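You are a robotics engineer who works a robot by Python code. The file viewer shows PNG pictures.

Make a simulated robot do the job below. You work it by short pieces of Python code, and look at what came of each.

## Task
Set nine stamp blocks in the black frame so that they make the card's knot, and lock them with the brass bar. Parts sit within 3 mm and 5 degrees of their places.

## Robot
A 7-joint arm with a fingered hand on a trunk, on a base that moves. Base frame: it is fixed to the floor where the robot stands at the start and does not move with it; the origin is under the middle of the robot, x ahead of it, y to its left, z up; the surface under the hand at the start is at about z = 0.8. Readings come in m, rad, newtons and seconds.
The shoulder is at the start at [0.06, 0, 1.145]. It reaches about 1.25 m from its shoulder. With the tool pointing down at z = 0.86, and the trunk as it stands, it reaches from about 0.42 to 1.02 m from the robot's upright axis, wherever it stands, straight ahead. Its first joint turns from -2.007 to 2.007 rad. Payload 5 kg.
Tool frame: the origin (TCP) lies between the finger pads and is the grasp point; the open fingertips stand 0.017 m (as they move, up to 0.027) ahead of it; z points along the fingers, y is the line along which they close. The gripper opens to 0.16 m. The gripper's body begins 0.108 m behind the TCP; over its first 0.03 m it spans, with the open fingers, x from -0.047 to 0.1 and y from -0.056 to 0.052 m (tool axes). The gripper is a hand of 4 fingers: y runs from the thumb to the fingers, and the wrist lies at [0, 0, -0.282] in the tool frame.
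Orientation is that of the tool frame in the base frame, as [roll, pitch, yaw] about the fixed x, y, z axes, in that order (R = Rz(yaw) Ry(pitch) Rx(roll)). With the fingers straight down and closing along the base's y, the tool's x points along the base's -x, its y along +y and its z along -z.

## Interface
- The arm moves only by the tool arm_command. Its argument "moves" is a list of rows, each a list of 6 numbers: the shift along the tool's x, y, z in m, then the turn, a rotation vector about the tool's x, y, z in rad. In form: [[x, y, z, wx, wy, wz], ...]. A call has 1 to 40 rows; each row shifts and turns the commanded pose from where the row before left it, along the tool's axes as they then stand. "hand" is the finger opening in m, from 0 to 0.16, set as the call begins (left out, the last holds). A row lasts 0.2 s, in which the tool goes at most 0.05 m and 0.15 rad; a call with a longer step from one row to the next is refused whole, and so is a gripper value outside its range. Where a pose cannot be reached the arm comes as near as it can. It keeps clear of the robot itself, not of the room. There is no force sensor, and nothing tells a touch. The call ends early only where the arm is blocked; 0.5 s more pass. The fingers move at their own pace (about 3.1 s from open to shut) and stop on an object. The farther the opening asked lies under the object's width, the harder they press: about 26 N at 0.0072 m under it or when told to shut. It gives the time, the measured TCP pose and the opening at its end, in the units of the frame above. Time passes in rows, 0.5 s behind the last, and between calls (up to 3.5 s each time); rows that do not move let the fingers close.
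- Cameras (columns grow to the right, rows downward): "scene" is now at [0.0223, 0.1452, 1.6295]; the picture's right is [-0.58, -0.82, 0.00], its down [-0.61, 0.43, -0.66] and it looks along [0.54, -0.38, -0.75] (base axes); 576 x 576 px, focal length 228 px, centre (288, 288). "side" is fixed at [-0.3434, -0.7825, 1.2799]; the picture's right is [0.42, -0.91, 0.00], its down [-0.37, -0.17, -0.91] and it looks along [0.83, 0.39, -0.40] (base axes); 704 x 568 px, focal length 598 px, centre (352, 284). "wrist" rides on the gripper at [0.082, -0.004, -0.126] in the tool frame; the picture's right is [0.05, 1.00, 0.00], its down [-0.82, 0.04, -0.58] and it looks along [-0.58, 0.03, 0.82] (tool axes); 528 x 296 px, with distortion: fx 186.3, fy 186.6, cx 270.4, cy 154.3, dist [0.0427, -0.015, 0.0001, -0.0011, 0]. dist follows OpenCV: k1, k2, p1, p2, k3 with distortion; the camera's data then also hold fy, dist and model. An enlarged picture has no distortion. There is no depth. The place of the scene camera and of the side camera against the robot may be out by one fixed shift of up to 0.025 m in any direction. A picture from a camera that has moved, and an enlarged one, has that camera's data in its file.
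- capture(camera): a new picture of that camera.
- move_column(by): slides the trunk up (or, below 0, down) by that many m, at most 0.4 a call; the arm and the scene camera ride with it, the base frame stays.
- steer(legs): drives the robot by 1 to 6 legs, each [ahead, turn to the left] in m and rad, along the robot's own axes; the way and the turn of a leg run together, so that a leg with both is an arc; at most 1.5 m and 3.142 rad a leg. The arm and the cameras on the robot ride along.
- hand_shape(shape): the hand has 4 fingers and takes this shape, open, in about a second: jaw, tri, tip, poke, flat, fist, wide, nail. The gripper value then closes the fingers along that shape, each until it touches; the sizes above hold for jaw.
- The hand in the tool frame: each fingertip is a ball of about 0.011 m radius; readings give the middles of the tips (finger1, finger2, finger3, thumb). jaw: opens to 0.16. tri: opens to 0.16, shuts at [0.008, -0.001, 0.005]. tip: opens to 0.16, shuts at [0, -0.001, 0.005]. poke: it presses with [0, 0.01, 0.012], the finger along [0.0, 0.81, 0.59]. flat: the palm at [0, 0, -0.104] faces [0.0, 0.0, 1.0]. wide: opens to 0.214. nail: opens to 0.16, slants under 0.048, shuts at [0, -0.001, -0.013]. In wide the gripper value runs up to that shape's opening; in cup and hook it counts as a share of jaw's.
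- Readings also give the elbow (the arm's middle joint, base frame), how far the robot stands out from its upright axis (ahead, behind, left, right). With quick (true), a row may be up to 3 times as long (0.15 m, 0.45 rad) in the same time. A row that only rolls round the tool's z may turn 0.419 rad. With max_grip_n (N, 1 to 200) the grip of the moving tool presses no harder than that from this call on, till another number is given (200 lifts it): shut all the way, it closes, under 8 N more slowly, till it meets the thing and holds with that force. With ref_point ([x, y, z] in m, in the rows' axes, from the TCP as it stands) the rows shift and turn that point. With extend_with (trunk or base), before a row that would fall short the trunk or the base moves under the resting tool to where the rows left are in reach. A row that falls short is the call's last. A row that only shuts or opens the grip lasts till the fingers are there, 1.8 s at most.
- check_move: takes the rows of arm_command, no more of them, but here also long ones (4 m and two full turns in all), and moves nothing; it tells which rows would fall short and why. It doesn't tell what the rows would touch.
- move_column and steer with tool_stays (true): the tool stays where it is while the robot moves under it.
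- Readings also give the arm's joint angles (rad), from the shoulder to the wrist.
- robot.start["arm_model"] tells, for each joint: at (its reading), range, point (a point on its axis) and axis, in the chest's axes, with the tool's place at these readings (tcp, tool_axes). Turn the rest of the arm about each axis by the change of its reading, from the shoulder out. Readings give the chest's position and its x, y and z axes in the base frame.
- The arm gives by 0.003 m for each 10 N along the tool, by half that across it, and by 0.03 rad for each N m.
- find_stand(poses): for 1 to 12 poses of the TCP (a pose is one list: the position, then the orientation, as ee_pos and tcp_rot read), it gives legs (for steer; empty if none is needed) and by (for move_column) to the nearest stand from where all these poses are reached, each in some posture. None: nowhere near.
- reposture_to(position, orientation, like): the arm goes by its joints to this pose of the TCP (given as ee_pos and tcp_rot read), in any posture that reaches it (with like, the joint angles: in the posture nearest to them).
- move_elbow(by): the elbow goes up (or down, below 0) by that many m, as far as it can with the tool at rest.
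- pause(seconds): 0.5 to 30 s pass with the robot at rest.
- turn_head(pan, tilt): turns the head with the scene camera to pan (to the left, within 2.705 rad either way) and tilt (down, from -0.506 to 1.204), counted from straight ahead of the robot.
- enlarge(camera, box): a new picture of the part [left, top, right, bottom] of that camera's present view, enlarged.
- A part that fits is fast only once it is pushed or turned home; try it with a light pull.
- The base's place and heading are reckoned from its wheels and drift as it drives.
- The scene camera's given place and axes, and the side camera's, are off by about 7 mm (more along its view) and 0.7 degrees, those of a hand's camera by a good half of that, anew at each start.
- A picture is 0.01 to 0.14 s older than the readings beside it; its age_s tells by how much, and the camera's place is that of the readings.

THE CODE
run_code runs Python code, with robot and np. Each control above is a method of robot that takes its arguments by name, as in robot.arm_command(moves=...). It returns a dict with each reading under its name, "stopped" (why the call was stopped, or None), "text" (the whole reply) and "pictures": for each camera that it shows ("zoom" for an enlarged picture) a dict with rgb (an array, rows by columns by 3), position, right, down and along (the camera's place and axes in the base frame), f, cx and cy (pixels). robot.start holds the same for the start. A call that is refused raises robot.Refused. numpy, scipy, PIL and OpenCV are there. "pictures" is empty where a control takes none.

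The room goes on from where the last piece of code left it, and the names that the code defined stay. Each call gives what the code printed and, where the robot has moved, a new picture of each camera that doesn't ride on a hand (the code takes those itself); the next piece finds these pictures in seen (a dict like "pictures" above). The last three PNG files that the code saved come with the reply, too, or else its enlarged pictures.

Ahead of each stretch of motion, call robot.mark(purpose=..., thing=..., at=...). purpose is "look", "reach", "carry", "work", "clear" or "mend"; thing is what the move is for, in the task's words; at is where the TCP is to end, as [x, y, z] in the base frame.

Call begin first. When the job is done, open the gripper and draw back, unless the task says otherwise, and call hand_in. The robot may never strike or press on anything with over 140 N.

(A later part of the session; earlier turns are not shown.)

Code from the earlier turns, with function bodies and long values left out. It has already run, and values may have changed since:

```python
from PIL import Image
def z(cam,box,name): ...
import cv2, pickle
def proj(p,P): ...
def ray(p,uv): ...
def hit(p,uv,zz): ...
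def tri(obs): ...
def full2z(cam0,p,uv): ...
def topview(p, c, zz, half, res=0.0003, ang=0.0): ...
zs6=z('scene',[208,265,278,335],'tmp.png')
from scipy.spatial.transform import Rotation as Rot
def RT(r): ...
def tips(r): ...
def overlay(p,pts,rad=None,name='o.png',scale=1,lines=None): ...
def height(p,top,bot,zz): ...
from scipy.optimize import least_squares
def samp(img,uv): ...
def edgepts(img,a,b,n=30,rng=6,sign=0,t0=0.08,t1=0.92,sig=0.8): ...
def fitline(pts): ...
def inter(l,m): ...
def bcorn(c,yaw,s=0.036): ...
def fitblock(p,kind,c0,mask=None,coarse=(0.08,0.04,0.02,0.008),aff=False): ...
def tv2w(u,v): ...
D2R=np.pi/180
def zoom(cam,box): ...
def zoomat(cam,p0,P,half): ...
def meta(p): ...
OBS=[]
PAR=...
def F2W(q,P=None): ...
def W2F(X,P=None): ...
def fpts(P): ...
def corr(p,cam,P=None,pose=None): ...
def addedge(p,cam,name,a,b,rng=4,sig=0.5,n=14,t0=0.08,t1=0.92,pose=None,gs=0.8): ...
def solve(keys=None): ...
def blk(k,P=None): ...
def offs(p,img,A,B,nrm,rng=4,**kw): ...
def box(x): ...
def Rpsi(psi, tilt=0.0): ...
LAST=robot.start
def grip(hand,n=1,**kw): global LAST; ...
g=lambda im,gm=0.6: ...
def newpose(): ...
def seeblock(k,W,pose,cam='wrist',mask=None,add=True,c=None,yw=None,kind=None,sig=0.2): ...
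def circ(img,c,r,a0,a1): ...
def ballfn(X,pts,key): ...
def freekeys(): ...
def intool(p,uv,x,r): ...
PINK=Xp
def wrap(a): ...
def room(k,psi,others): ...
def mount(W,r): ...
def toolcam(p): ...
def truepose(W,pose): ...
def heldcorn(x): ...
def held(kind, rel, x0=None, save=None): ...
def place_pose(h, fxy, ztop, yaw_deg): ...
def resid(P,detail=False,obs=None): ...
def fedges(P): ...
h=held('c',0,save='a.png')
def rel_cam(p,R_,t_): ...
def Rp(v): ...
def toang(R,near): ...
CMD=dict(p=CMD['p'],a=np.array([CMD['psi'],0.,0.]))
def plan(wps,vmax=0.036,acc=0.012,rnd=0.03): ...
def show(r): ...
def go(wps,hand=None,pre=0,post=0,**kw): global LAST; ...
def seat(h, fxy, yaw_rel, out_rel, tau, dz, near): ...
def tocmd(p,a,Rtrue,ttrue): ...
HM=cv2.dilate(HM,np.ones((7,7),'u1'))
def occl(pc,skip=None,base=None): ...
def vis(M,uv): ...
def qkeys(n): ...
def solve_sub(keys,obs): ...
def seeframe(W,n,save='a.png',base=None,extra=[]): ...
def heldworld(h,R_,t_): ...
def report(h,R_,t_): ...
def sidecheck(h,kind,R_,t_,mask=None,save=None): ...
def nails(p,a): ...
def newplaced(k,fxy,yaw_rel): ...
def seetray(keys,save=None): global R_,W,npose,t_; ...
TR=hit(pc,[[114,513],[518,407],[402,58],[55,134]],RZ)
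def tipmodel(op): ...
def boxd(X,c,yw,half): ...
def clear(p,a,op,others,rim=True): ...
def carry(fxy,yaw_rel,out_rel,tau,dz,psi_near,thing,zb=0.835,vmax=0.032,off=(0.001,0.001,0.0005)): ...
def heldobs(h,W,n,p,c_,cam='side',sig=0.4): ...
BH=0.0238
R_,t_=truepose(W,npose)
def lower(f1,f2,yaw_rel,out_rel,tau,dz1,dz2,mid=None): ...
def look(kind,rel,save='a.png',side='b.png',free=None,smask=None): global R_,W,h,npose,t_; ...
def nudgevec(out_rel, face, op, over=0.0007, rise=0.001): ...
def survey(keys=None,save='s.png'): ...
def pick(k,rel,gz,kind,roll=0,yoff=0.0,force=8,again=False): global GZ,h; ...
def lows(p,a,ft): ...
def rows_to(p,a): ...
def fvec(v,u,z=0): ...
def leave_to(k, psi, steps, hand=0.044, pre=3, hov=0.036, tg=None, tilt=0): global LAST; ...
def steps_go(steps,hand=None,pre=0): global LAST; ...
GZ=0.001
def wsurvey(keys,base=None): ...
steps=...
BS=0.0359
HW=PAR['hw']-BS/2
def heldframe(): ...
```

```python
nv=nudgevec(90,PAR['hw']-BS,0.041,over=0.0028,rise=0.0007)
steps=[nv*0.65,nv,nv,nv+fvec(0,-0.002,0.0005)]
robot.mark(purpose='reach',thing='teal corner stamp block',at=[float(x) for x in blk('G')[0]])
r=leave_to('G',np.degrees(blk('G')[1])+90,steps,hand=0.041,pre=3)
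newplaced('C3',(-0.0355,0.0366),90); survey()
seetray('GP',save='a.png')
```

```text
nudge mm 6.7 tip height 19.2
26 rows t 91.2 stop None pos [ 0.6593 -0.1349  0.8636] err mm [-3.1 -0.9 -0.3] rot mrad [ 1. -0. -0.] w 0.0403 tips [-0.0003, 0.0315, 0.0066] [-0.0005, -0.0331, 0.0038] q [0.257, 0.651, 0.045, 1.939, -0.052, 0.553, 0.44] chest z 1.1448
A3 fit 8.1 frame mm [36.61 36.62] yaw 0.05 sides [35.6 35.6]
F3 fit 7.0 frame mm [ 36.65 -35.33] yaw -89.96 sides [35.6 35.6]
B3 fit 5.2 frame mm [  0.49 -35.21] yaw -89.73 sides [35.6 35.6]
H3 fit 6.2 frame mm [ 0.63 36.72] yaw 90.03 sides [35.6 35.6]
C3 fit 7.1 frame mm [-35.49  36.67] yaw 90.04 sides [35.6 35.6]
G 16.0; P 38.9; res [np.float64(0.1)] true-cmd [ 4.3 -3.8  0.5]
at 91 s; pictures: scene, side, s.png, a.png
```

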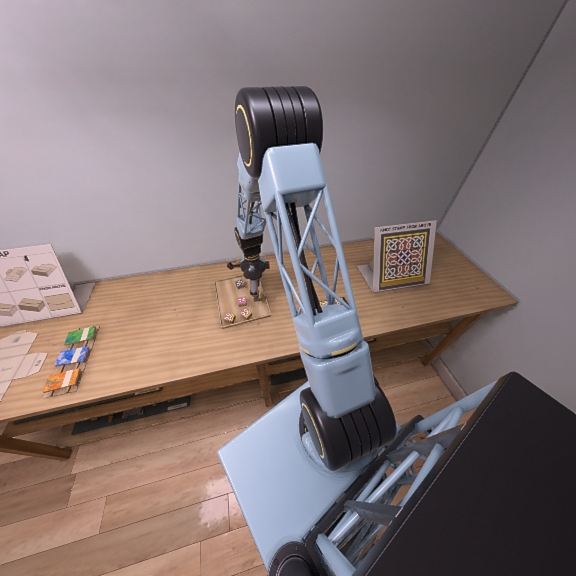

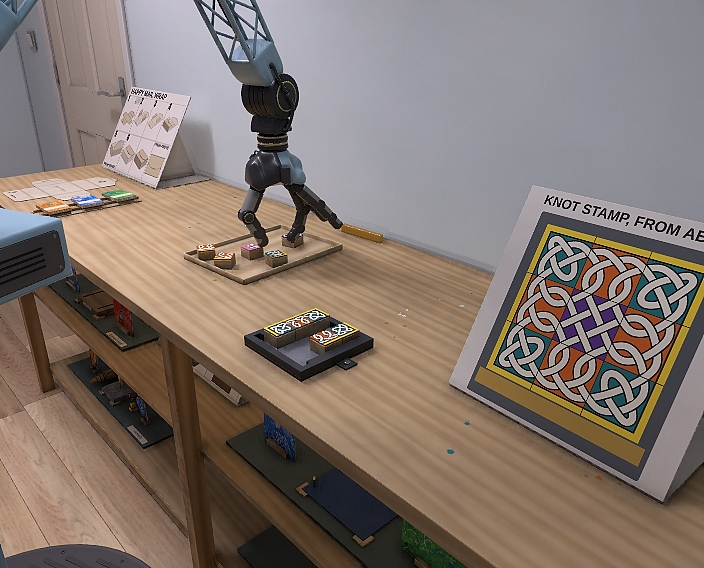

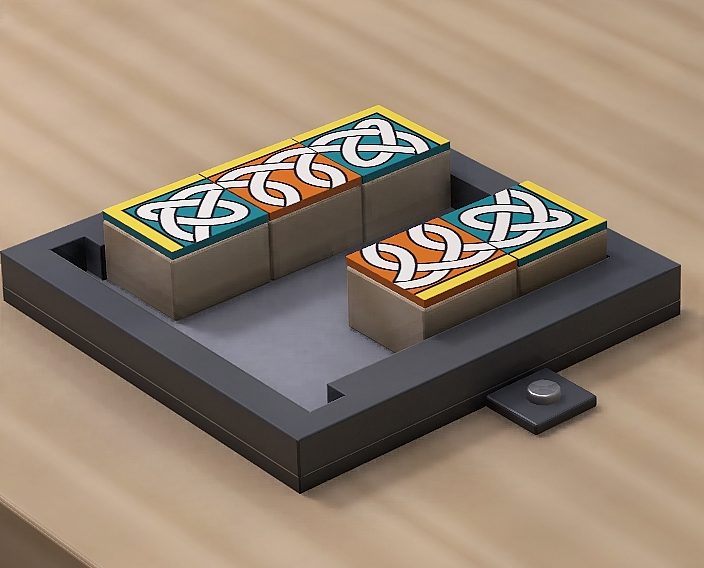

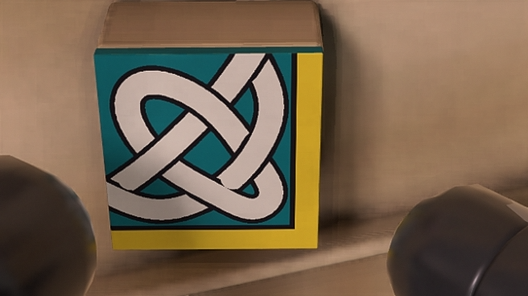

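```python
OBS[:]=[o for o in OBS if o.get('pose')!=npose]
zt8=zoom('side',[180,210,350,300]); pc=corr(zt8,'side')
L=[np.vstack([bcorn(*blk(k),0.0356),bcorn(*blk(k),0.0356)[:1]]) for k in 'DEGP']+[np.vstack([PINK,PINK[:1]]),np.vstack([TR,TR[:1]])]
overlay(pc,[],name='a.png',scale=2,lines=L)
zt9=zoom('scene',[208,265,278,335]); overlay(corr(zt9,'scene'),[],name='b.png',scale=2,lines=L)
```

```text
at 91 s; pictures: a.png, b.png
```

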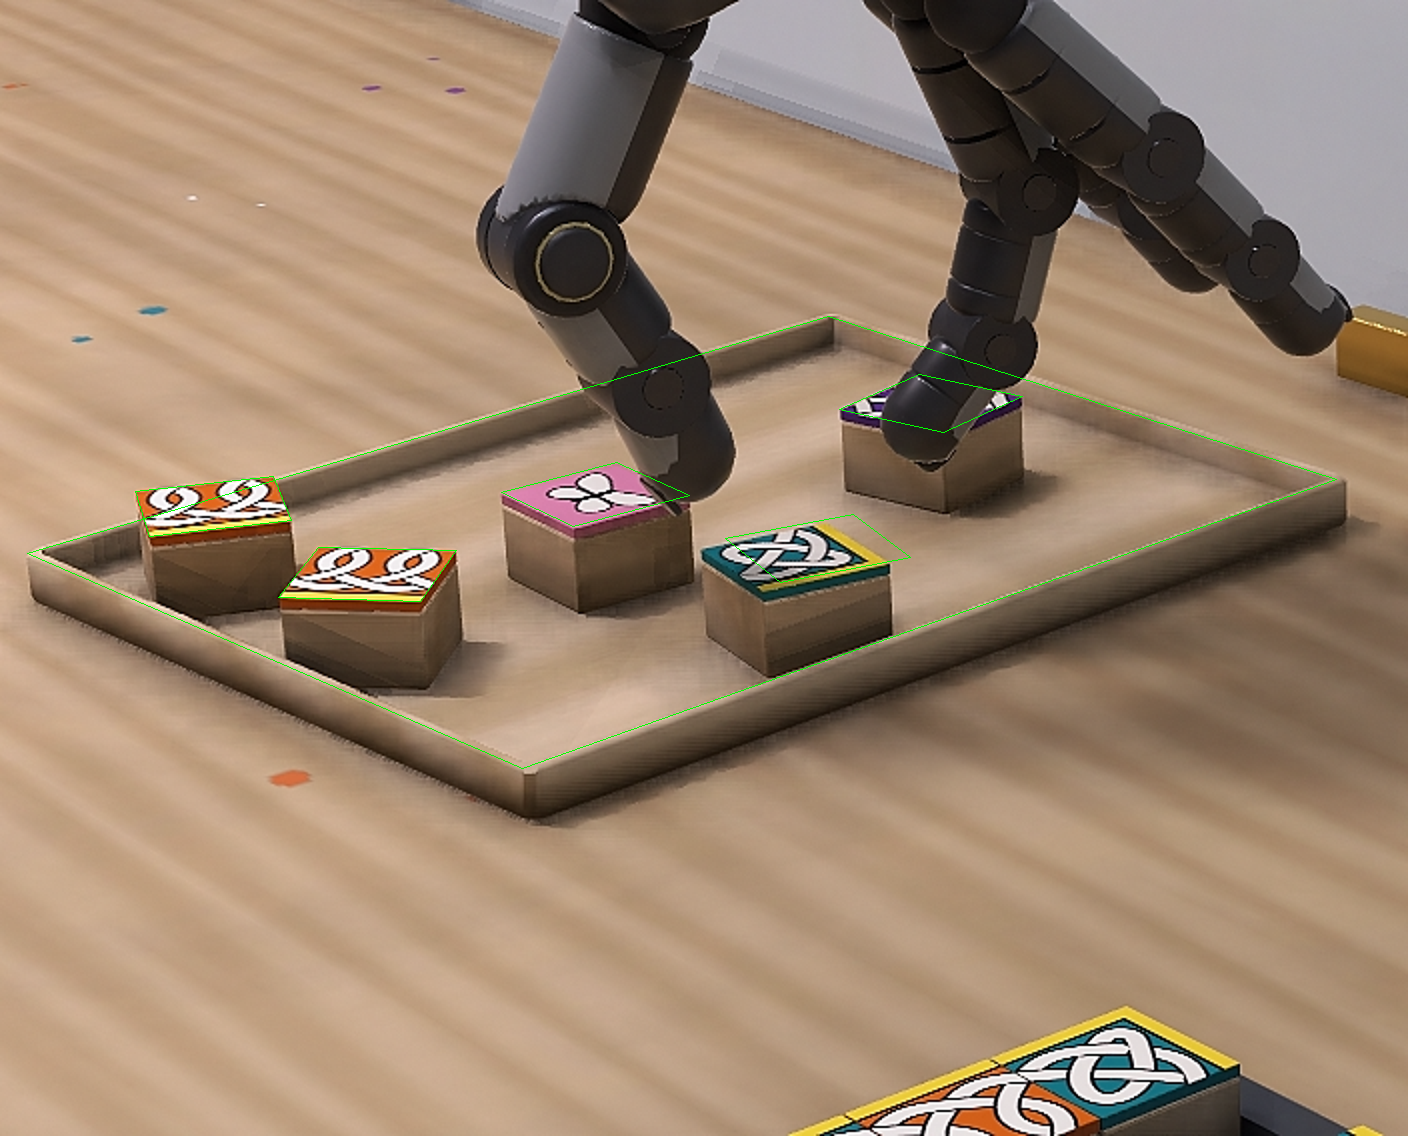

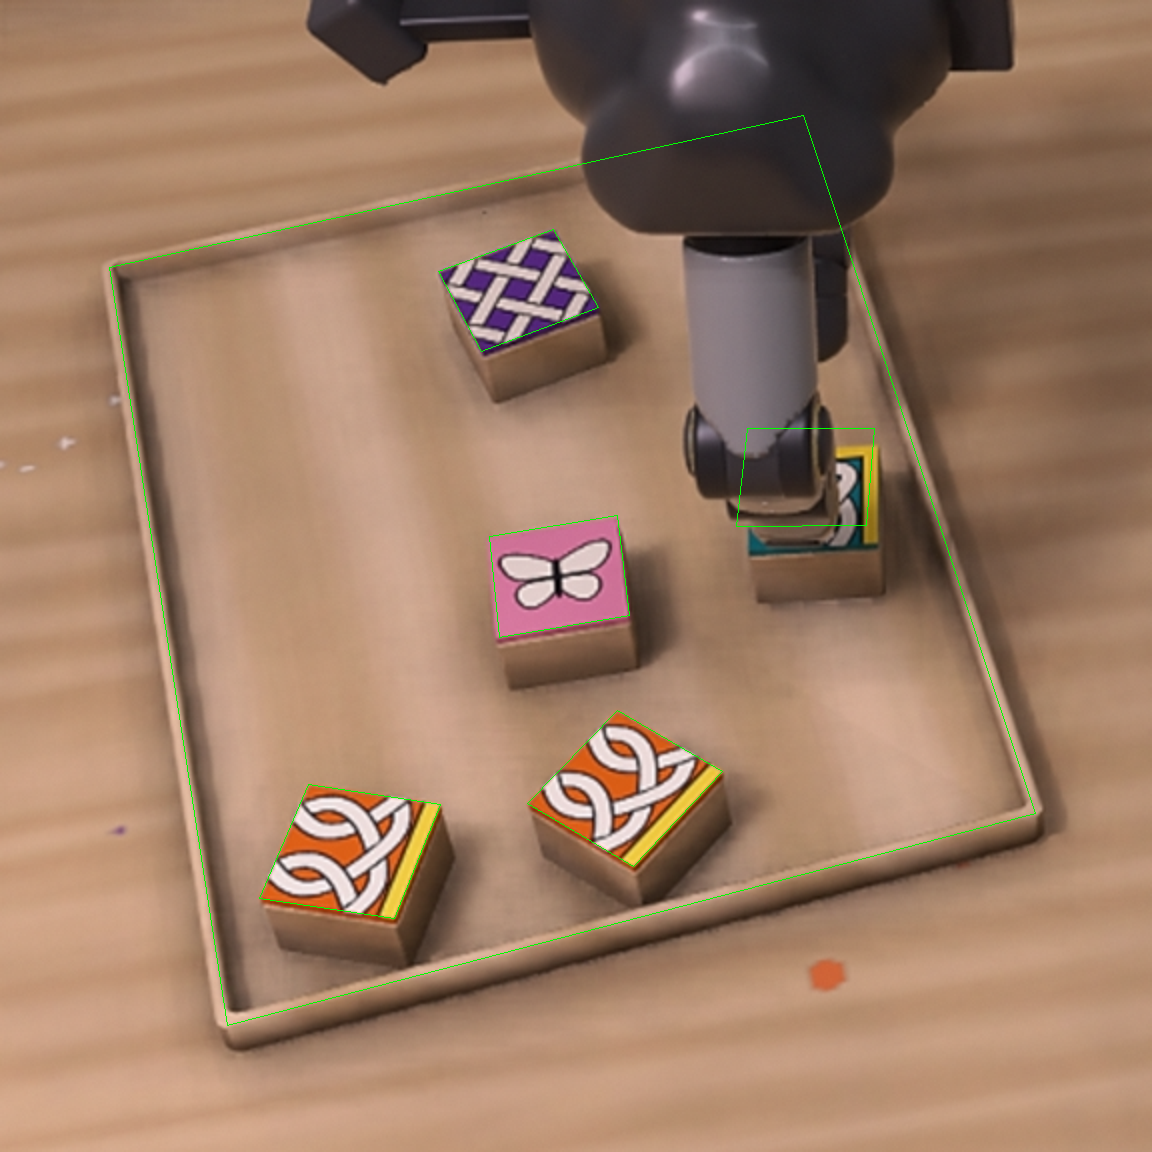

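```python
pc=corr(zt8,'side'); X0=hit(pc,np.array([[888,561],[762,588],[702,547],[826,522]])/2,PAR['bz']); c0=X0.mean(0); U=X0[0]+X0[1]-X0[2]-X0[3]; 
c_,e=fitblock(zt8,'c',proj(pc,bcorn(c0,np.arctan2(U[1],U[0]),0.0356)),aff=True); X=hit(pc,c_,PAR['bz'])
U=(X[0]+X[1]-X[2]-X[3]);V=(X[0]+X[3]-X[1]-X[2]); U=U+np.array([V[1],-V[0],0]); print(e,X.mean(0),np.degrees(np.arctan2(U[1],U[0])))
PAR.update(G2x=X.mean(0)[0],G2y=X.mean(0)[1],G2a=np.arctan2(U[1],U[0]))
seetray(['G2']); c,yw=blk('G2'); print(clear(c+[0,0,0.0018],[np.degrees(yw)+90,0,0],0.041,['pink','E','P']))
if e<25 and np.linalg.norm(t_-CMD['p'])<0.0045 and pick('G2',-90,0.0018,'c'):
    print(LAST['fingertips'])
    r=carry((-0.0375,-HW+0.0018),180,-90,7.5,0.0238+0.004,-112,'teal corner stamp block',off=(0.0008,0.0003,0.0))
    look('c',-90)
```

```text
19.077907122125854 [ 0.6550012  -0.13189103  0.82785773] -121.44513969427841
G2 16.1; res [np.float64(0.1)] true-cmd [-2.8 -1.4  0.6]
{'f': (14.5, 'rim'), 't': (27.1, 'rim')}
5 rows t 92.6 stop None pos [ 0.6561 -0.1317  0.8289] err mm [-0.8 -0.8 -0.5] rot mrad [1. 0. 4.] w 0.0403 tips [-0.0003, 0.0315, 0.0066] [-0.0005, -0.0331, 0.0038] q [0.26, 0.703, 0.052, 1.95, -0.072, 0.49, 0.398] chest z 1.1448
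held: fit 7.4 res 0.12 centre mm [ 0.58 -0.56  1.2 ] rot deg [-0.21  0.08 -0.06]
t 93.9 stop None pos [ 0.6559 -0.1315  0.8286] err mm [-1.  -0.6 -0.8] rot mrad [1. 0. 4.] w 0.0336 tips [-0.0001, 0.0253, 0.006] [-0.0002, -0.0296, 0.0032] q [0.26, 0.703, 0.052, 1.95, -0.072, 0.49, 0.398] chest z 1.1448
held: fit 7.5 res 0.17 centre mm [ 0.58 -1.05  0.48] rot deg [-0.73  0.1  -0.  ]
[[0.0299, 0.1119, -0.005], [-0.0001, 0.0253, 0.006], [-0.0299, 0.1119, -0.0038], [-0.0002, -0.0296, 0.0032]]
19 rows t 97.9 stop None pos [ 0.341  -0.3769  0.8584] err mm [-0.2  0.2 -1. ] rot mrad [-3. -3.  0.] w 0.0336 tips [-0.0001, 0.0253, 0.006] [-0.0002, -0.0296, 0.0032] q [0.538, 0.522, -0.372, 2.34, 0.271, 0.267, 0.845] chest z 1.1448
held: fit 28.4 res 0.1 centre mm [ 0.49 -1.01  0.68] rot deg [-0.64  0.26  0.05]
zoom 1.9 oL:33/0.22 oR:27/-0.05 q [np.float64(-0.4), np.float64(-1.8), np.float64(0.5), np.float64(-1.2), np.float64(0.1), np.float64(1.6)]
side check: fit 34.7 off (right, down) mm [ 0.1  -0.06]
blocks used [('A3', 0.2), ('F3', 0.3), ('H3', 0.3)]
true-cmd [-0.9  0.5 -0.4]
bottom corners in frame (mm; z over floor) [[-55.8, -51.8, 31.9], [-55.8, -16.5, 27.2], [-20.2, -16.5, 27.2], [-20.2, -51.8, 31.9]]
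nails [[-38.6, -59.5, 38.2], [-38.6, -2.3, 32.2]]
at 98 s; pictures: scene, side, a.png, b.png
```

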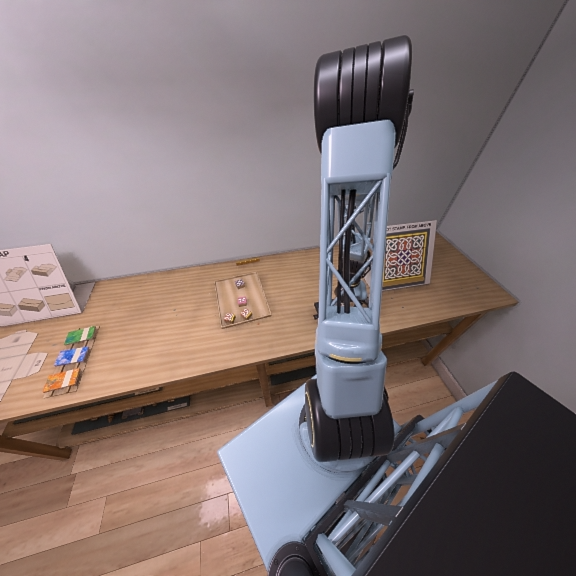

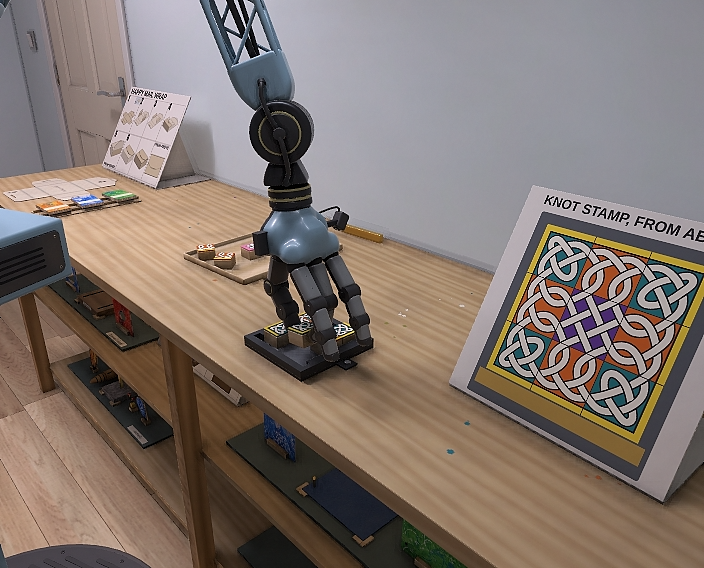

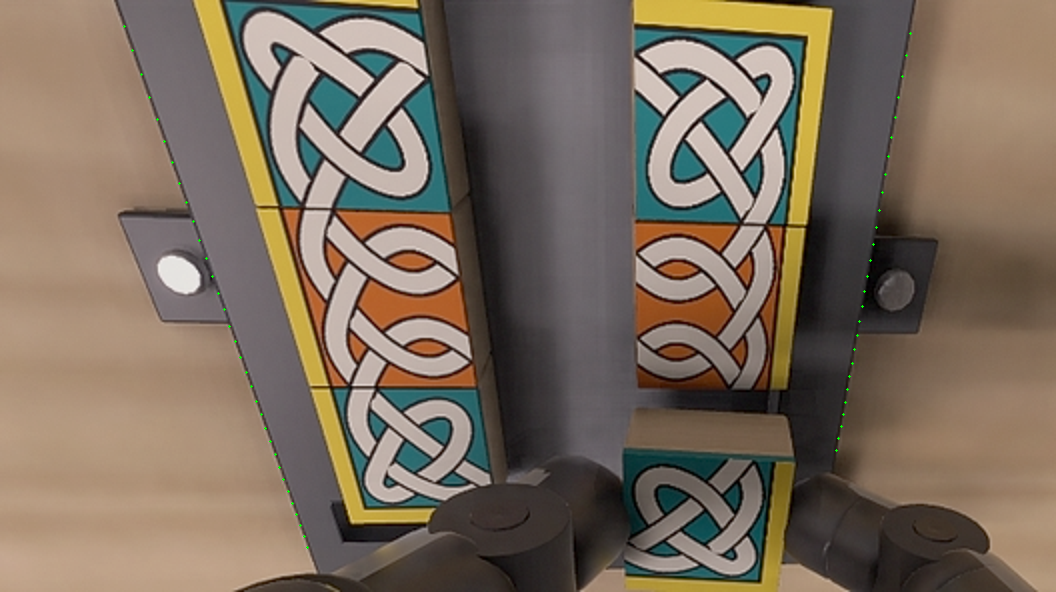

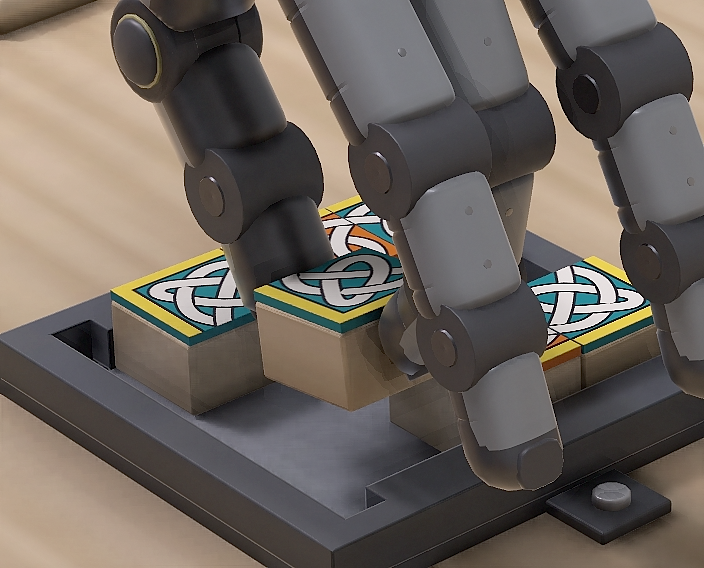

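```python
p2,a2=seat(h,(-0.0356,-HW+0.0006),180,-90,7.5,0.001,-112); print(clear(p2,a2,0.041,['C3','H3'],rim=False))
r=lower((-0.0370,-HW+0.0014),(-0.0356,-HW+0.0006),180,-90,7.5,0.004,0.001)
look('c',-90)
```

```text
{'f': (73.1, 'C3'), 't': (1.4, 'C3')}
nails at seat [[-36.2, -61.3, 11.9], [-36.2, -4.1, 6.0]]
5 rows t 99.2 stop None pos [ 0.342  -0.3786  0.8328] err mm [-0.7  1.1 -0.4] rot mrad [ 0. -3. -2.] w 0.0336 tips [-0.0001, 0.0253, 0.006] [-0.0002, -0.0296, 0.0032] q [0.592, 0.576, -0.312, 2.332, 0.298, 0.218, 0.817] chest z 1.1448
held: fit 28.7 res 0.1 centre mm [ 0.49 -1.01  0.69] rot deg [-0.65  0.27  0.04]
zoom 1.6 oN:18/-0.10 oL:28/0.20 oR:24/-0.16 q [np.float64(-0.8), np.float64(-1.4), np.float64(-0.4), np.float64(-2.0), np.float64(0.9), np.float64(-0.0)]
side check: fit 34.4 off (right, down) mm [0.05 0.03]
blocks used [('A3', 0.3), ('F3', 0.3), ('H3', 0.2)]
true-cmd [-0.9  1.2 -0.5]
bottom corners in frame (mm; z over floor) [[-53.6, -52.9, 5.5], [-53.7, -17.6, 1.0], [-18.1, -17.5, 1.0], [-18.0, -52.8, 5.5]]
nails [[-36.4, -60.6, 11.7], [-36.5, -3.4, 6.1]]
at 99 s; pictures: scene, side, a.png, b.png
```

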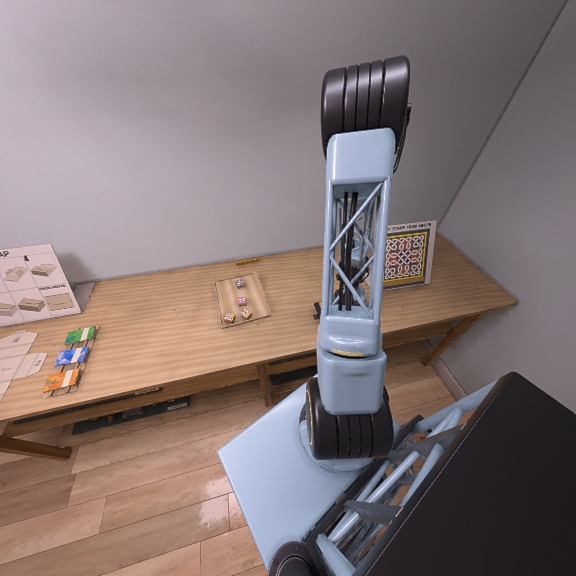

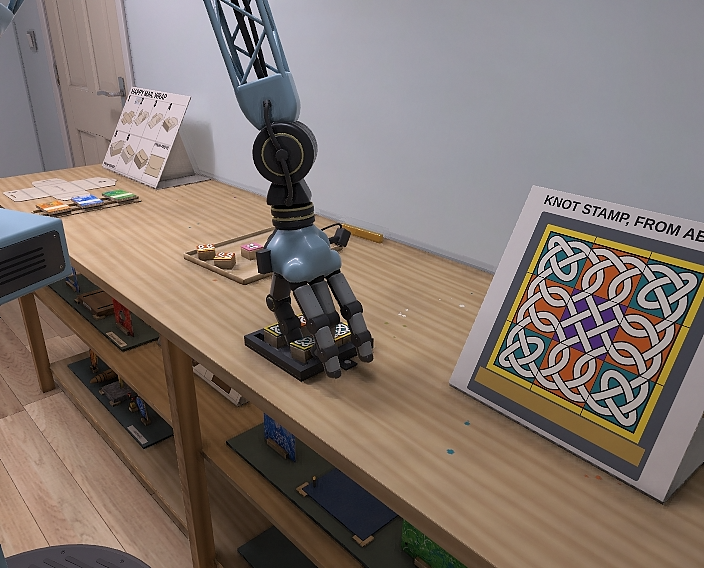

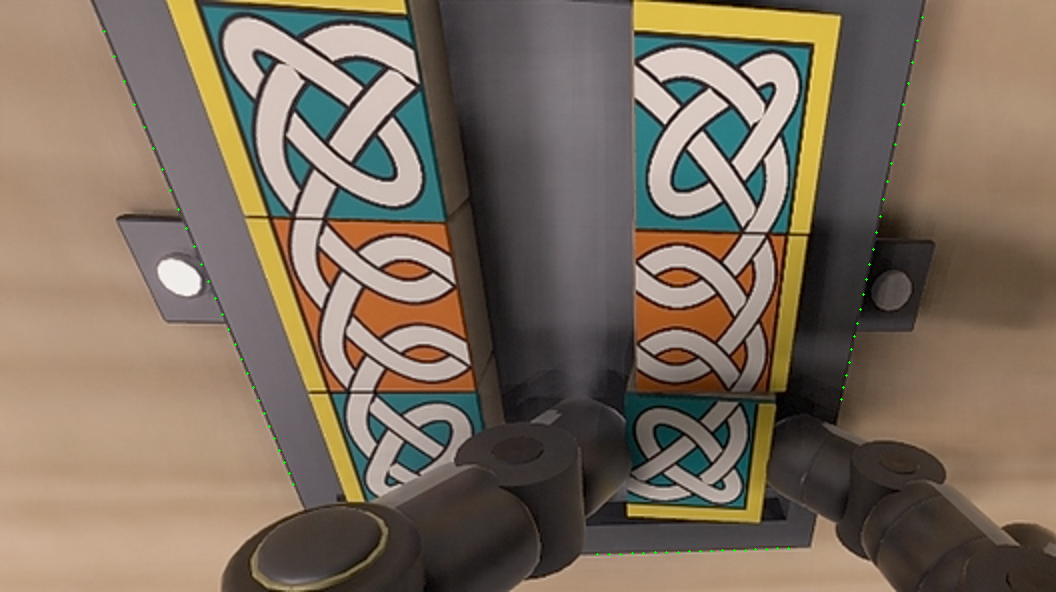

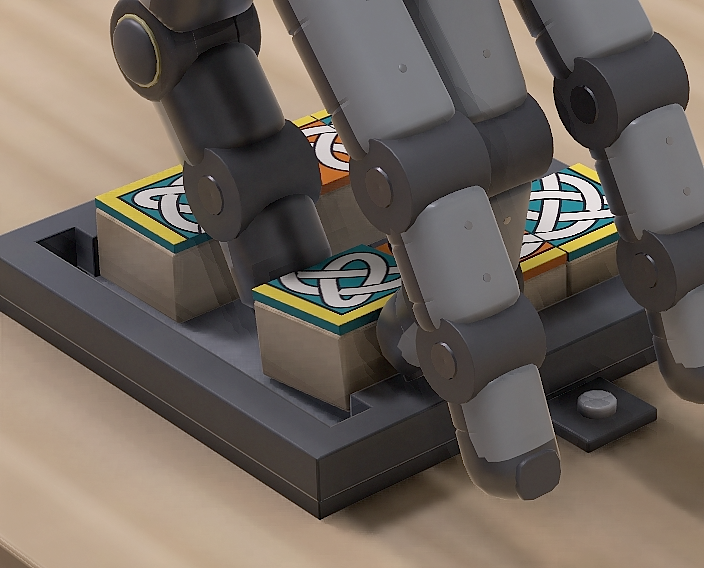

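```python
TR=hit(corr(zs6,'scene'),[[114,513],[518,407],[402,58],[55,134]],0.8130)
for k,oth in(('E',['D','pink']),('D',['pink'])):
    c,yw=blk(k)
    for xo in(-0.003,0,0.003):
        a=[np.degrees(yw),0,0]; print(k,xo,[clear(c-Rp(a).apply([xo,-0.0007,0.002]),a,op,oth)['f'] for op in(0.041,0.032)],clear(c-Rp(a).apply([xo,-0.0007,0.002]),a,0.041,oth)['t'])
nv=nudgevec(-90,PAR['hw']-BS,0.040,over=0.0028,rise=0.001); bk=fvec(0,0.0032); f=lambda v: fvec(v,0)
steps=[nv*0.65,nv,nv,nv+bk*0.8+f(0.003),nv+bk+f(0.02),nv+bk*0.9+f(0.034),nv+bk*0.3+f(0.0365),nv+f(0.0365),nv+f(0.0365),nv+bk*0.8+f(0.0395),nv+bk+f(0.0565),nv+bk*0.9+f(0.0705),nv+bk*0.3+f(0.073),nv+f(0.073),nv+f(0.073),nv+bk*0.65+f(0.073)+[0,0,0.0005]]
robot.mark(purpose='work',thing='push the right-side stamp blocks against the frame, then on to the next',at=[float(x) for x in blk('E')[0]])
r=leave_to('E',np.degrees(blk('E')[1]),steps,hand=0.040,pre=3)
newplaced('G3',(-0.0357,-0.0366),180)
for k,v in(('F3',0.0366),('B3',0.0005)): X=F2W([v,-0.0364,0]); PAR[k+'x'],PAR[k+'y']=X[:2]
survey()
seetray('ED',save='a.png')
```

```text
E -0.003 [(0.5, 'rim'), (3.2, 'rim')] (14.6, 'pink')
E 0 [(-1.0, 'rim'), (2.1, 'rim')] (16.5, 'pink')
E 0.003 [(-1.0, 'rim'), (0.2, 'rim')] (14.1, 'D')
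D -0.003 [(10.1, 'rim'), (12.0, 'rim')] (1.8, 'rim')
D 0 [(7.9, 'rim'), (9.7, 'rim')] (0.4, 'rim')
D 0.003 [(5.8, 'rim'), (7.5, 'rim')] (-1.0, 'rim')
nudge mm 7.3 tip height 19.6
34 rows t 107.1 stop None pos [ 0.5971 -0.0423  0.8645] err mm [-1.8 -0.5  0.6] rot mrad [ 1. -0. -0.] w 0.0396 tips [-0.0003, 0.0299, 0.0056] [0.0001, -0.0314, 0.0037] q [-0.356, 0.628, -0.52, 2.138, 0.621, 0.525, 2.147] chest z 1.1447
A3 fit 8.3 frame mm [36.61 36.62] yaw 0.04 sides [35.6 35.6]
F3 fit 7.2 frame mm [ 36.53 -35.91] yaw -89.88 sides [35.6 35.6]
B3 fit 5.3 frame mm [  0.54 -36.37] yaw -89.87 sides [35.6 35.6]
H3 fit 6.6 frame mm [ 0.63 36.72] yaw 90.03 sides [35.6 35.6]
C3 fit 7.2 frame mm [-35.49  36.67] yaw 90.04 sides [35.6 35.6]
G3 fit 7.0 frame mm [-35.86 -36.31] yaw 179.61 sides [35.6 35.6]
E 6.2; D 52.1; res [np.float64(0.1)] true-cmd [-2.1  1.5 -0.3]
at 107 s; pictures: scene, side, s.png, a.png
```

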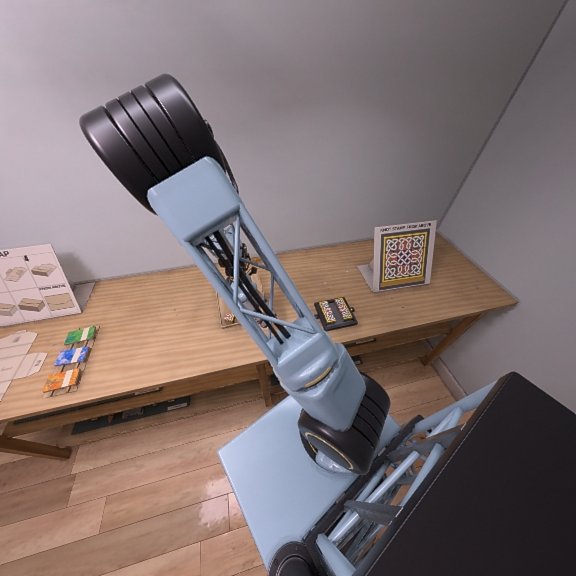

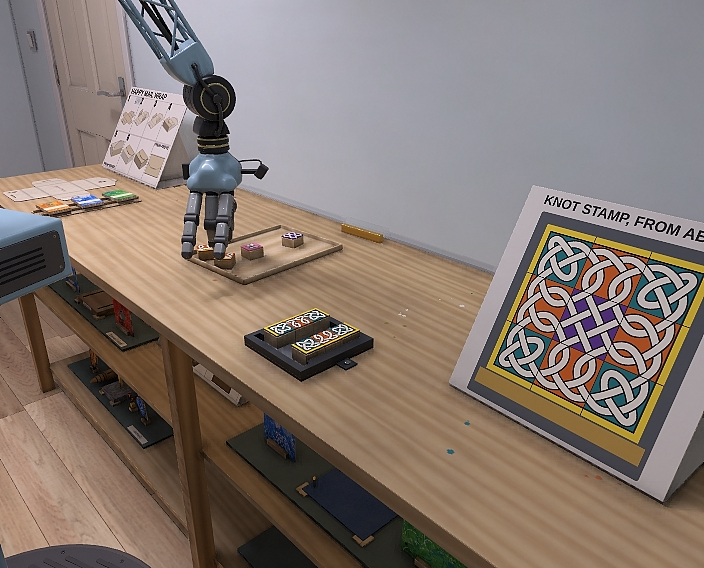

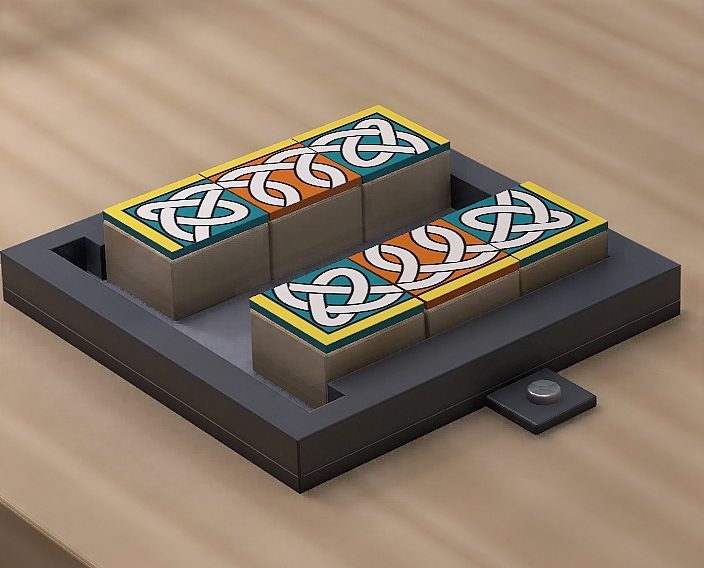

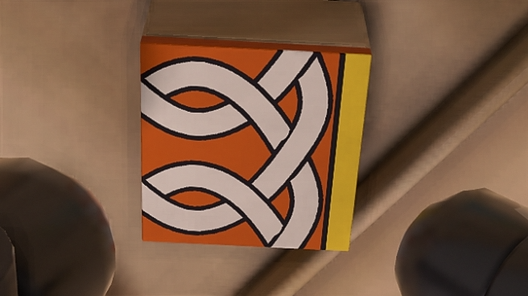

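```python
def pick(k,rel,gz,kind,xoff=0.0,yoff=-0.0005,force=8):
    global h,GZ
    GZ=gz; c,yw=blk(k); psi=CMD['a'][0]+wrap(np.degrees(yw)-rel-CMD['a'][0]); a=np.array([psi,0,0]); want=np.array([xoff,yoff,gz])
    p=c-Rp(a).apply(want-[0.0005,0,0]); e=t_-CMD['p']; p=p-[0.7*e[0],0.7*e[1],0.0002]
    go([(p+[0,0,0.02],a,0.014),(p,a,0.009)],rnd=0.008)
    x0=np.r_[want,(Rpsi(0).inv()*Rot.from_euler('z',rel,degrees=True)).as_rotvec()]; h=held(kind,rel,x0)
    if abs(h[0]-xoff)>0.0025 or abs(h[1]-yoff)>0.0025 or not(-0.0015<h[2]-gz<0.0009): print('NOT CLOSING'); return False
    grip(0.0,max_grip_n=force); h=held(kind,rel,h,save='a.png'); return h[2]<0.003
_held=held
def held(kind,rel,x0=None,save=None):
    if x0 is None and KEEP[0]: x0=h
    return _held(kind,rel,x0,save)
KEEP=[False]
TOPZ=0.02383
def entry(h,v,ue,d,beta,yaw_rel,near):
    # block leaning by beta, right side low; its right bottom edge at u=ue, d under the neighbours' tops
    phi=np.degrees(PAR['fyaw']); L=fvec(0,1); Rt_=Rot.from_rotvec(np.cross(L,[0,0,1])*beta*D2R); Rb=Rt_*Rot.from_euler('z',phi+yaw_rel,degrees=True)
    T=F2W([v,ue,TOPZ-PAR['fd']-d])+Rt_.apply(L*BS/2+[0,0,BH]); Rtool=Rb*Rot.from_rotvec(h[3:]).inv(); return T-Rtool.apply(h[:3]),toang(Rtool,near)
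def carry_to(p,a,thing,zb=0.835,vmax=0.032):
    p0=CMD['p'].copy(); a0=CMD['a'].copy(); top=max(zb+BH+h[2]+0.003,p[2]+0.005)
    robot.mark(purpose='carry',thing=thing,at=[float(p[0]),float(p[1]),0.831])
    return go([(np.r_[p0[:2],top],a0,0.014,0.012),(np.r_[p[:2],top],a,None,0.02),(p,a,0.01)],vmax=vmax,acc=0.009,post=1)
UR=-PAR['hw']+BS
if pick('E',0,0.0019,'e',xoff=-0.0033,yoff=0.0):
    KEEP[0]=True; print(LAST['fingertips'])
    p_,a_=entry(h,-0.0395,UR+0.002,-0.004,6,180,-202); print(p_,a_)
    p0=CMD['p']; rows,_=plan([(np.r_[p0[:2],0.865],CMD['a'],0.014,0.012),(p_+[0,0,0.005],a_,None,0.02),(p_,a_,0.01)]); print(robot.check_move(moves=rows)['text'])
```

```text
4 rows t 108.4 stop None pos [ 0.6002 -0.046   0.83  ] err mm [-1.5  0.4  0.4] rot mrad [ 1. -0. -0.] w 0.0396 tips [-0.0003, 0.0299, 0.0056] [0.0001, -0.0314, 0.0037] q [-0.304, 0.688, -0.464, 2.126, 0.672, 0.473, 2.096] chest z 1.1448
held: fit 6.9 res 0.12 centre mm [-3.24 -0.07  1.69] rot deg [-0.16 -0.08  0.13]
t 109.7 stop None pos [ 0.6005 -0.0461  0.8296] err mm [-1.2  0.3  0. ] rot mrad [ 1. -0. -0.] w 0.0327 tips [-0.0003, 0.0266, 0.0059] [-0.0003, -0.0279, 0.0038] q [-0.302, 0.688, -0.463, 2.126, 0.672, 0.473, 2.096] chest z 1.1447
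held: fit 7.5 res 0.13 centre mm [-3.47  0.22  0.89] rot deg [0.3  0.15 0.14]
[[0.0299, 0.1106, -0.0039], [-0.0003, 0.0266, 0.0059], [-0.0295, 0.1123, -0.0041], [-0.0003, -0.0279, 0.0038]]
[ 0.34987311 -0.35132598  0.85890976] [-202.20320568   -6.15181983   -0.28656455]
every row is in reach
fingertips at the last pose, as now bent (base frame): [[0.235, -0.337, 0.86], [0.325, -0.341, 0.853], [0.257, -0.282, 0.866], [0.375, -0.361, 0.854]]
at 110 s; pictures: scene, side, a.png
```

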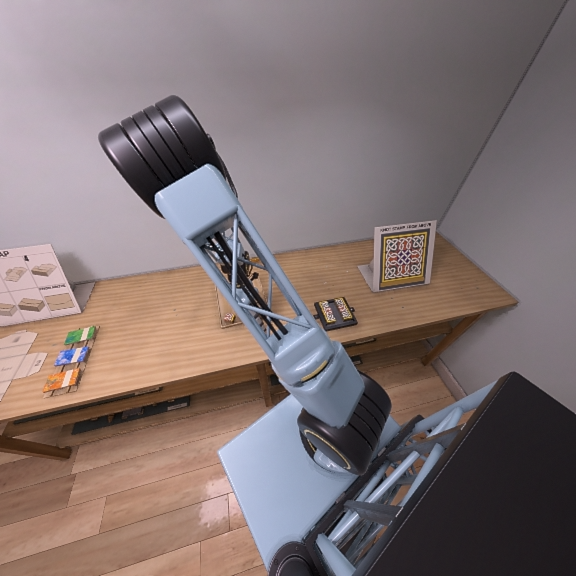

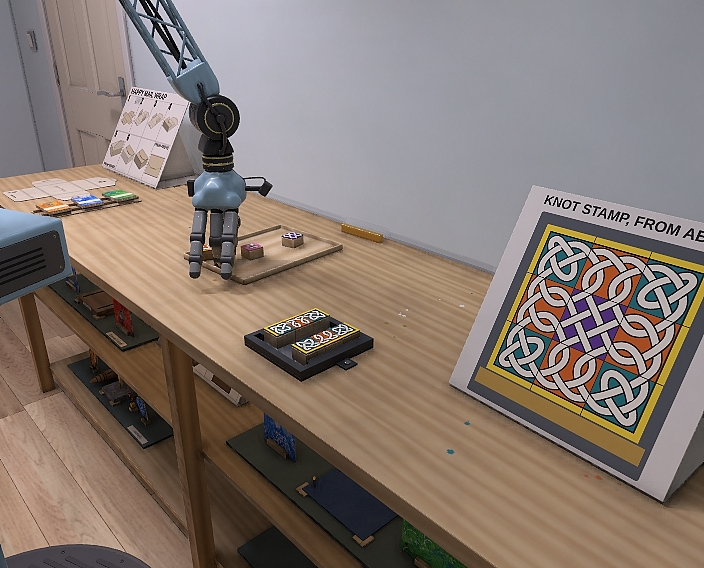

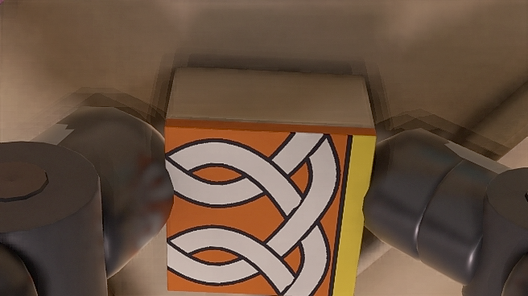

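```python
def _held(kind,rel,x0=None,save=None):
    p=zoom('wrist',[206,103,332,173]); pt=toolcam(p)
    R0=Rpsi(0).inv()*Rot.from_euler('z',rel,degrees=True)
    if x0 is None: x0=np.r_[0,-0.0005,GZ,R0.as_rotvec()]
    C0_=heldcorn(x0)
    def mask(Q):
        X=C0_[0]+Q[:,:1]*(C0_[1]-C0_[0])+Q[:,1:]*(C0_[3]-C0_[0]); return ~((np.abs(X[:,1])>0.0135)&(np.abs(X[:,0])<0.011))
    c,e=fitblock(p,kind,proj(pt,C0_),mask=mask,coarse=(0.08,0.04,0.02,0.008))
    def f(d): return (proj(pt,heldcorn(np.r_[d[:3],(Rot.from_rotvec(d[3:])*R0).as_rotvec()]))-c).ravel()
    s=least_squares(f,np.r_[x0[:3],0,0,0],x_scale=[.001]*3+[.02]*3)
    print('held: fit',round(e,1),'res',np.abs(s.fun).max().round(2),'centre mm',(s.x[:3]*1000).round(2),'rot deg',np.degrees(s.x[3:]).round(2))
    if save: Image.fromarray(g(p['rgb'],0.75)).save(save)
    return np.r_[s.x[:3],(Rot.from_rotvec(s.x[3:])*R0).as_rotvec()]
cv2.fillPoly(HM,[(np.array([(495,222),(587,224),(592,255),(582,345),(495,341)])/2).astype('i4')],1)
r=carry_to(p_+[0.001,0,0.0003],a_,'orange edge stamp block')
look('e',0)
```

```text
19 rows t 113.7 stop None pos [ 0.3507 -0.3519  0.8587] err mm [-0.2 -0.6 -0.5] rot mrad [ 1.  3. -1.] w 0.0327 tips [-0.0003, 0.0266, 0.0059] [-0.0003, -0.0279, 0.0038] q [0.407, 0.597, -0.607, 2.3, 0.846, 0.562, 1.812] chest z 1.1451
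held: fit 6.8 res 0.11 centre mm [-3.34  0.23  0.94] rot deg [0.14 0.29 0.15]
zoom 1.8 oF:29/-0.19 oN:22/0.11 oL:20/0.04 oR:38/0.49 iF:8/0.12 iN:17/0.64 bF:7/-0.17 bN:18/-0.34 q [np.float64(0.2), np.float64(-0.6), np.float64(0.5), np.float64(-2.0), np.float64(-0.3), np.float64(3.6)]
side check: fit 9.6 off (right, down) mm [-0.1  -0.01]
blocks used [('F3', 0.5), ('B3', 0.5)]
true-cmd [ 0.1 -0.  -1. ]
bottom corners in frame (mm; z over floor) [[-56.3, -16.6, 27.2], [-56.5, 18.8, 30.7], [-20.9, 19.0, 30.6], [-20.7, -16.4, 27.2]]
nails [[-63.9, -2.8, 34.4], [-6.4, -2.4, 35.2]]
at 114 s; pictures: scene, side, a.png, b.png
```

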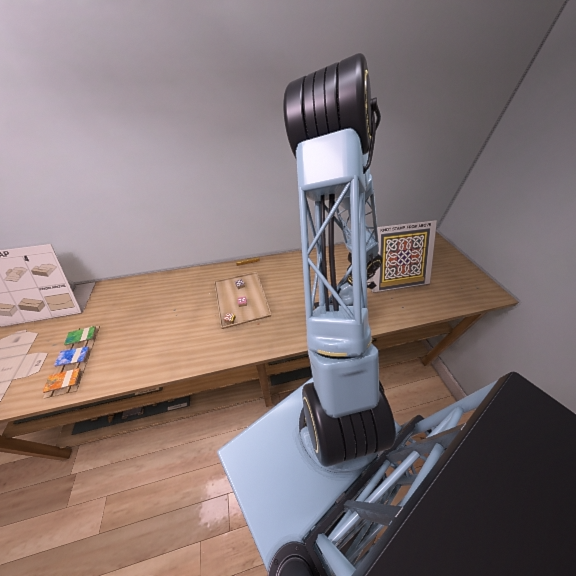

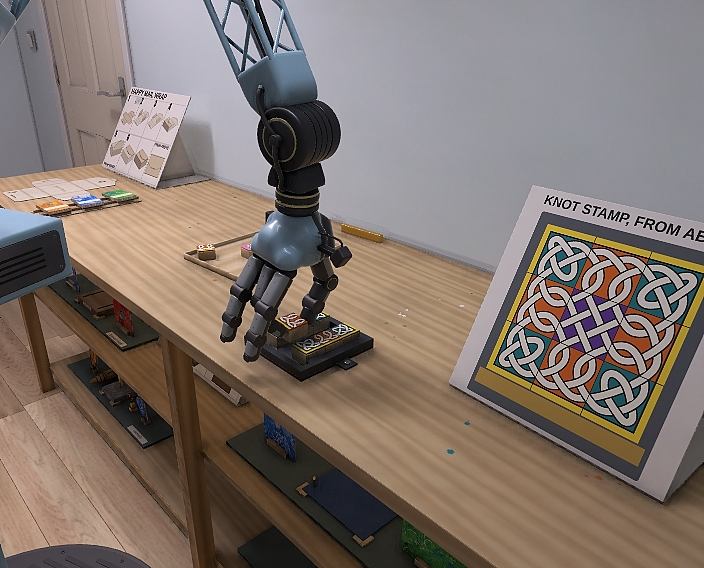

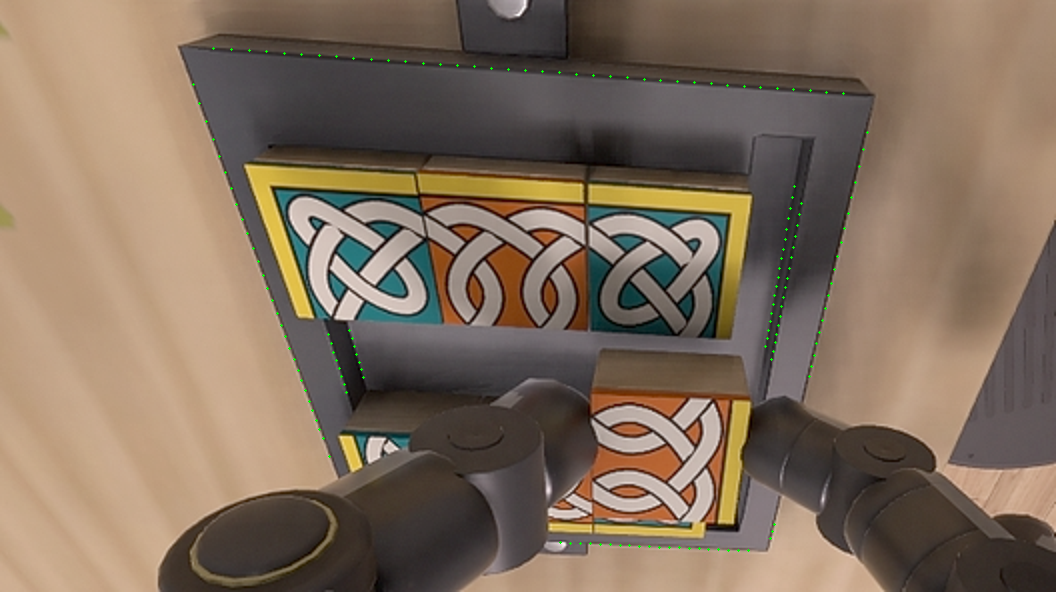

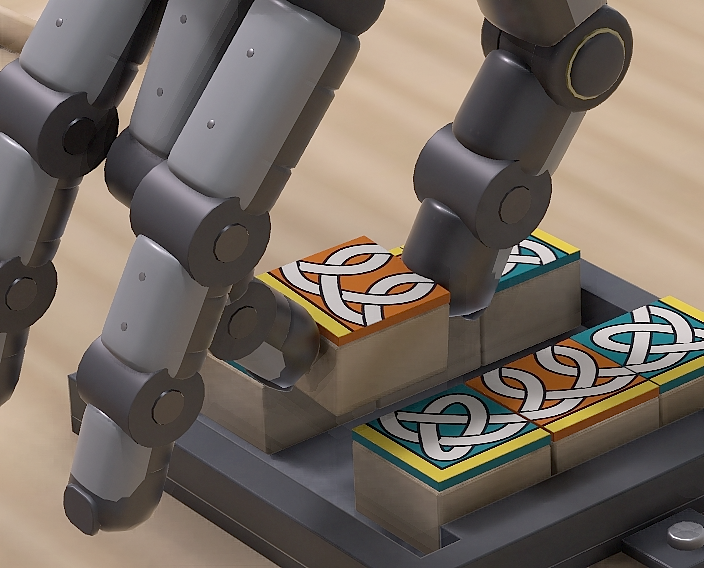

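```python
def enter(v,yaw_rel,dend=0.009,push=0.0003):
    near=CMD['a'][0]; rows=[]
    seq=[(UR+0.002,0.0005,6),(UR+0.0017,0.0021,6),(UR+0.0006,0.0023,6),(UR-push+0.0002,0.0024,6),(UR-push+0.0002,0.0034,5),(UR-push,0.0048,3),(UR-push+0.0002,0.0065,1),(UR+0.0004,dend,0)]
    tg=[tocmd(*entry(h,v,ue,d,b,yaw_rel,near),R_,t_) for ue,d,b in seq]
    global LAST
    rows=[rows_to(p,a) for p,a in tg]; LAST=robot.arm_command(moves=rows); show(LAST)
enter(-0.0392,180)
look('e',0)
```

```text
t 115.6 stop None pos [ 0.3487 -0.3495  0.8458] err mm [-1.8  0.8  0.2] rot mrad [3. 1. 2.] w 0.0327 tips [-0.0003, 0.0266, 0.0059] [-0.0003, -0.0279, 0.0038] q [0.36, 0.607, -0.599, 2.339, 0.887, 0.438, 1.826] chest z 1.1451
held: fit 7.6 res 0.1 centre mm [-3.33  0.24  0.93] rot deg [0.15 0.26 0.15]
zoom 1.7 oF:27/-0.19 oN:24/0.00 oL:23/0.08 oR:38/0.47 iF:9/0.11 iN:18/0.16 bF:7/-0.20 q [np.float64(-0.7), np.float64(0.3), np.float64(-0.3), np.float64(-1.6), np.float64(1.7), np.float64(1.7)]
side check: fit 12.4 off (right, down) mm [-0.07 -0.01]
blocks used [('F3', 0.4), ('B3', 0.6)]
true-cmd [-0.8  1.1 -0.5]
bottom corners in frame (mm; z over floor) [[-58.2, -17.3, 15.2], [-58.1, 18.2, 15.3], [-22.6, 18.1, 15.4], [-22.7, -17.5, 15.3]]
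nails [[-65.7, -2.9, 21.0], [-8.2, -2.9, 22.0]]
at 116 s; pictures: scene, side, a.png, b.png
```

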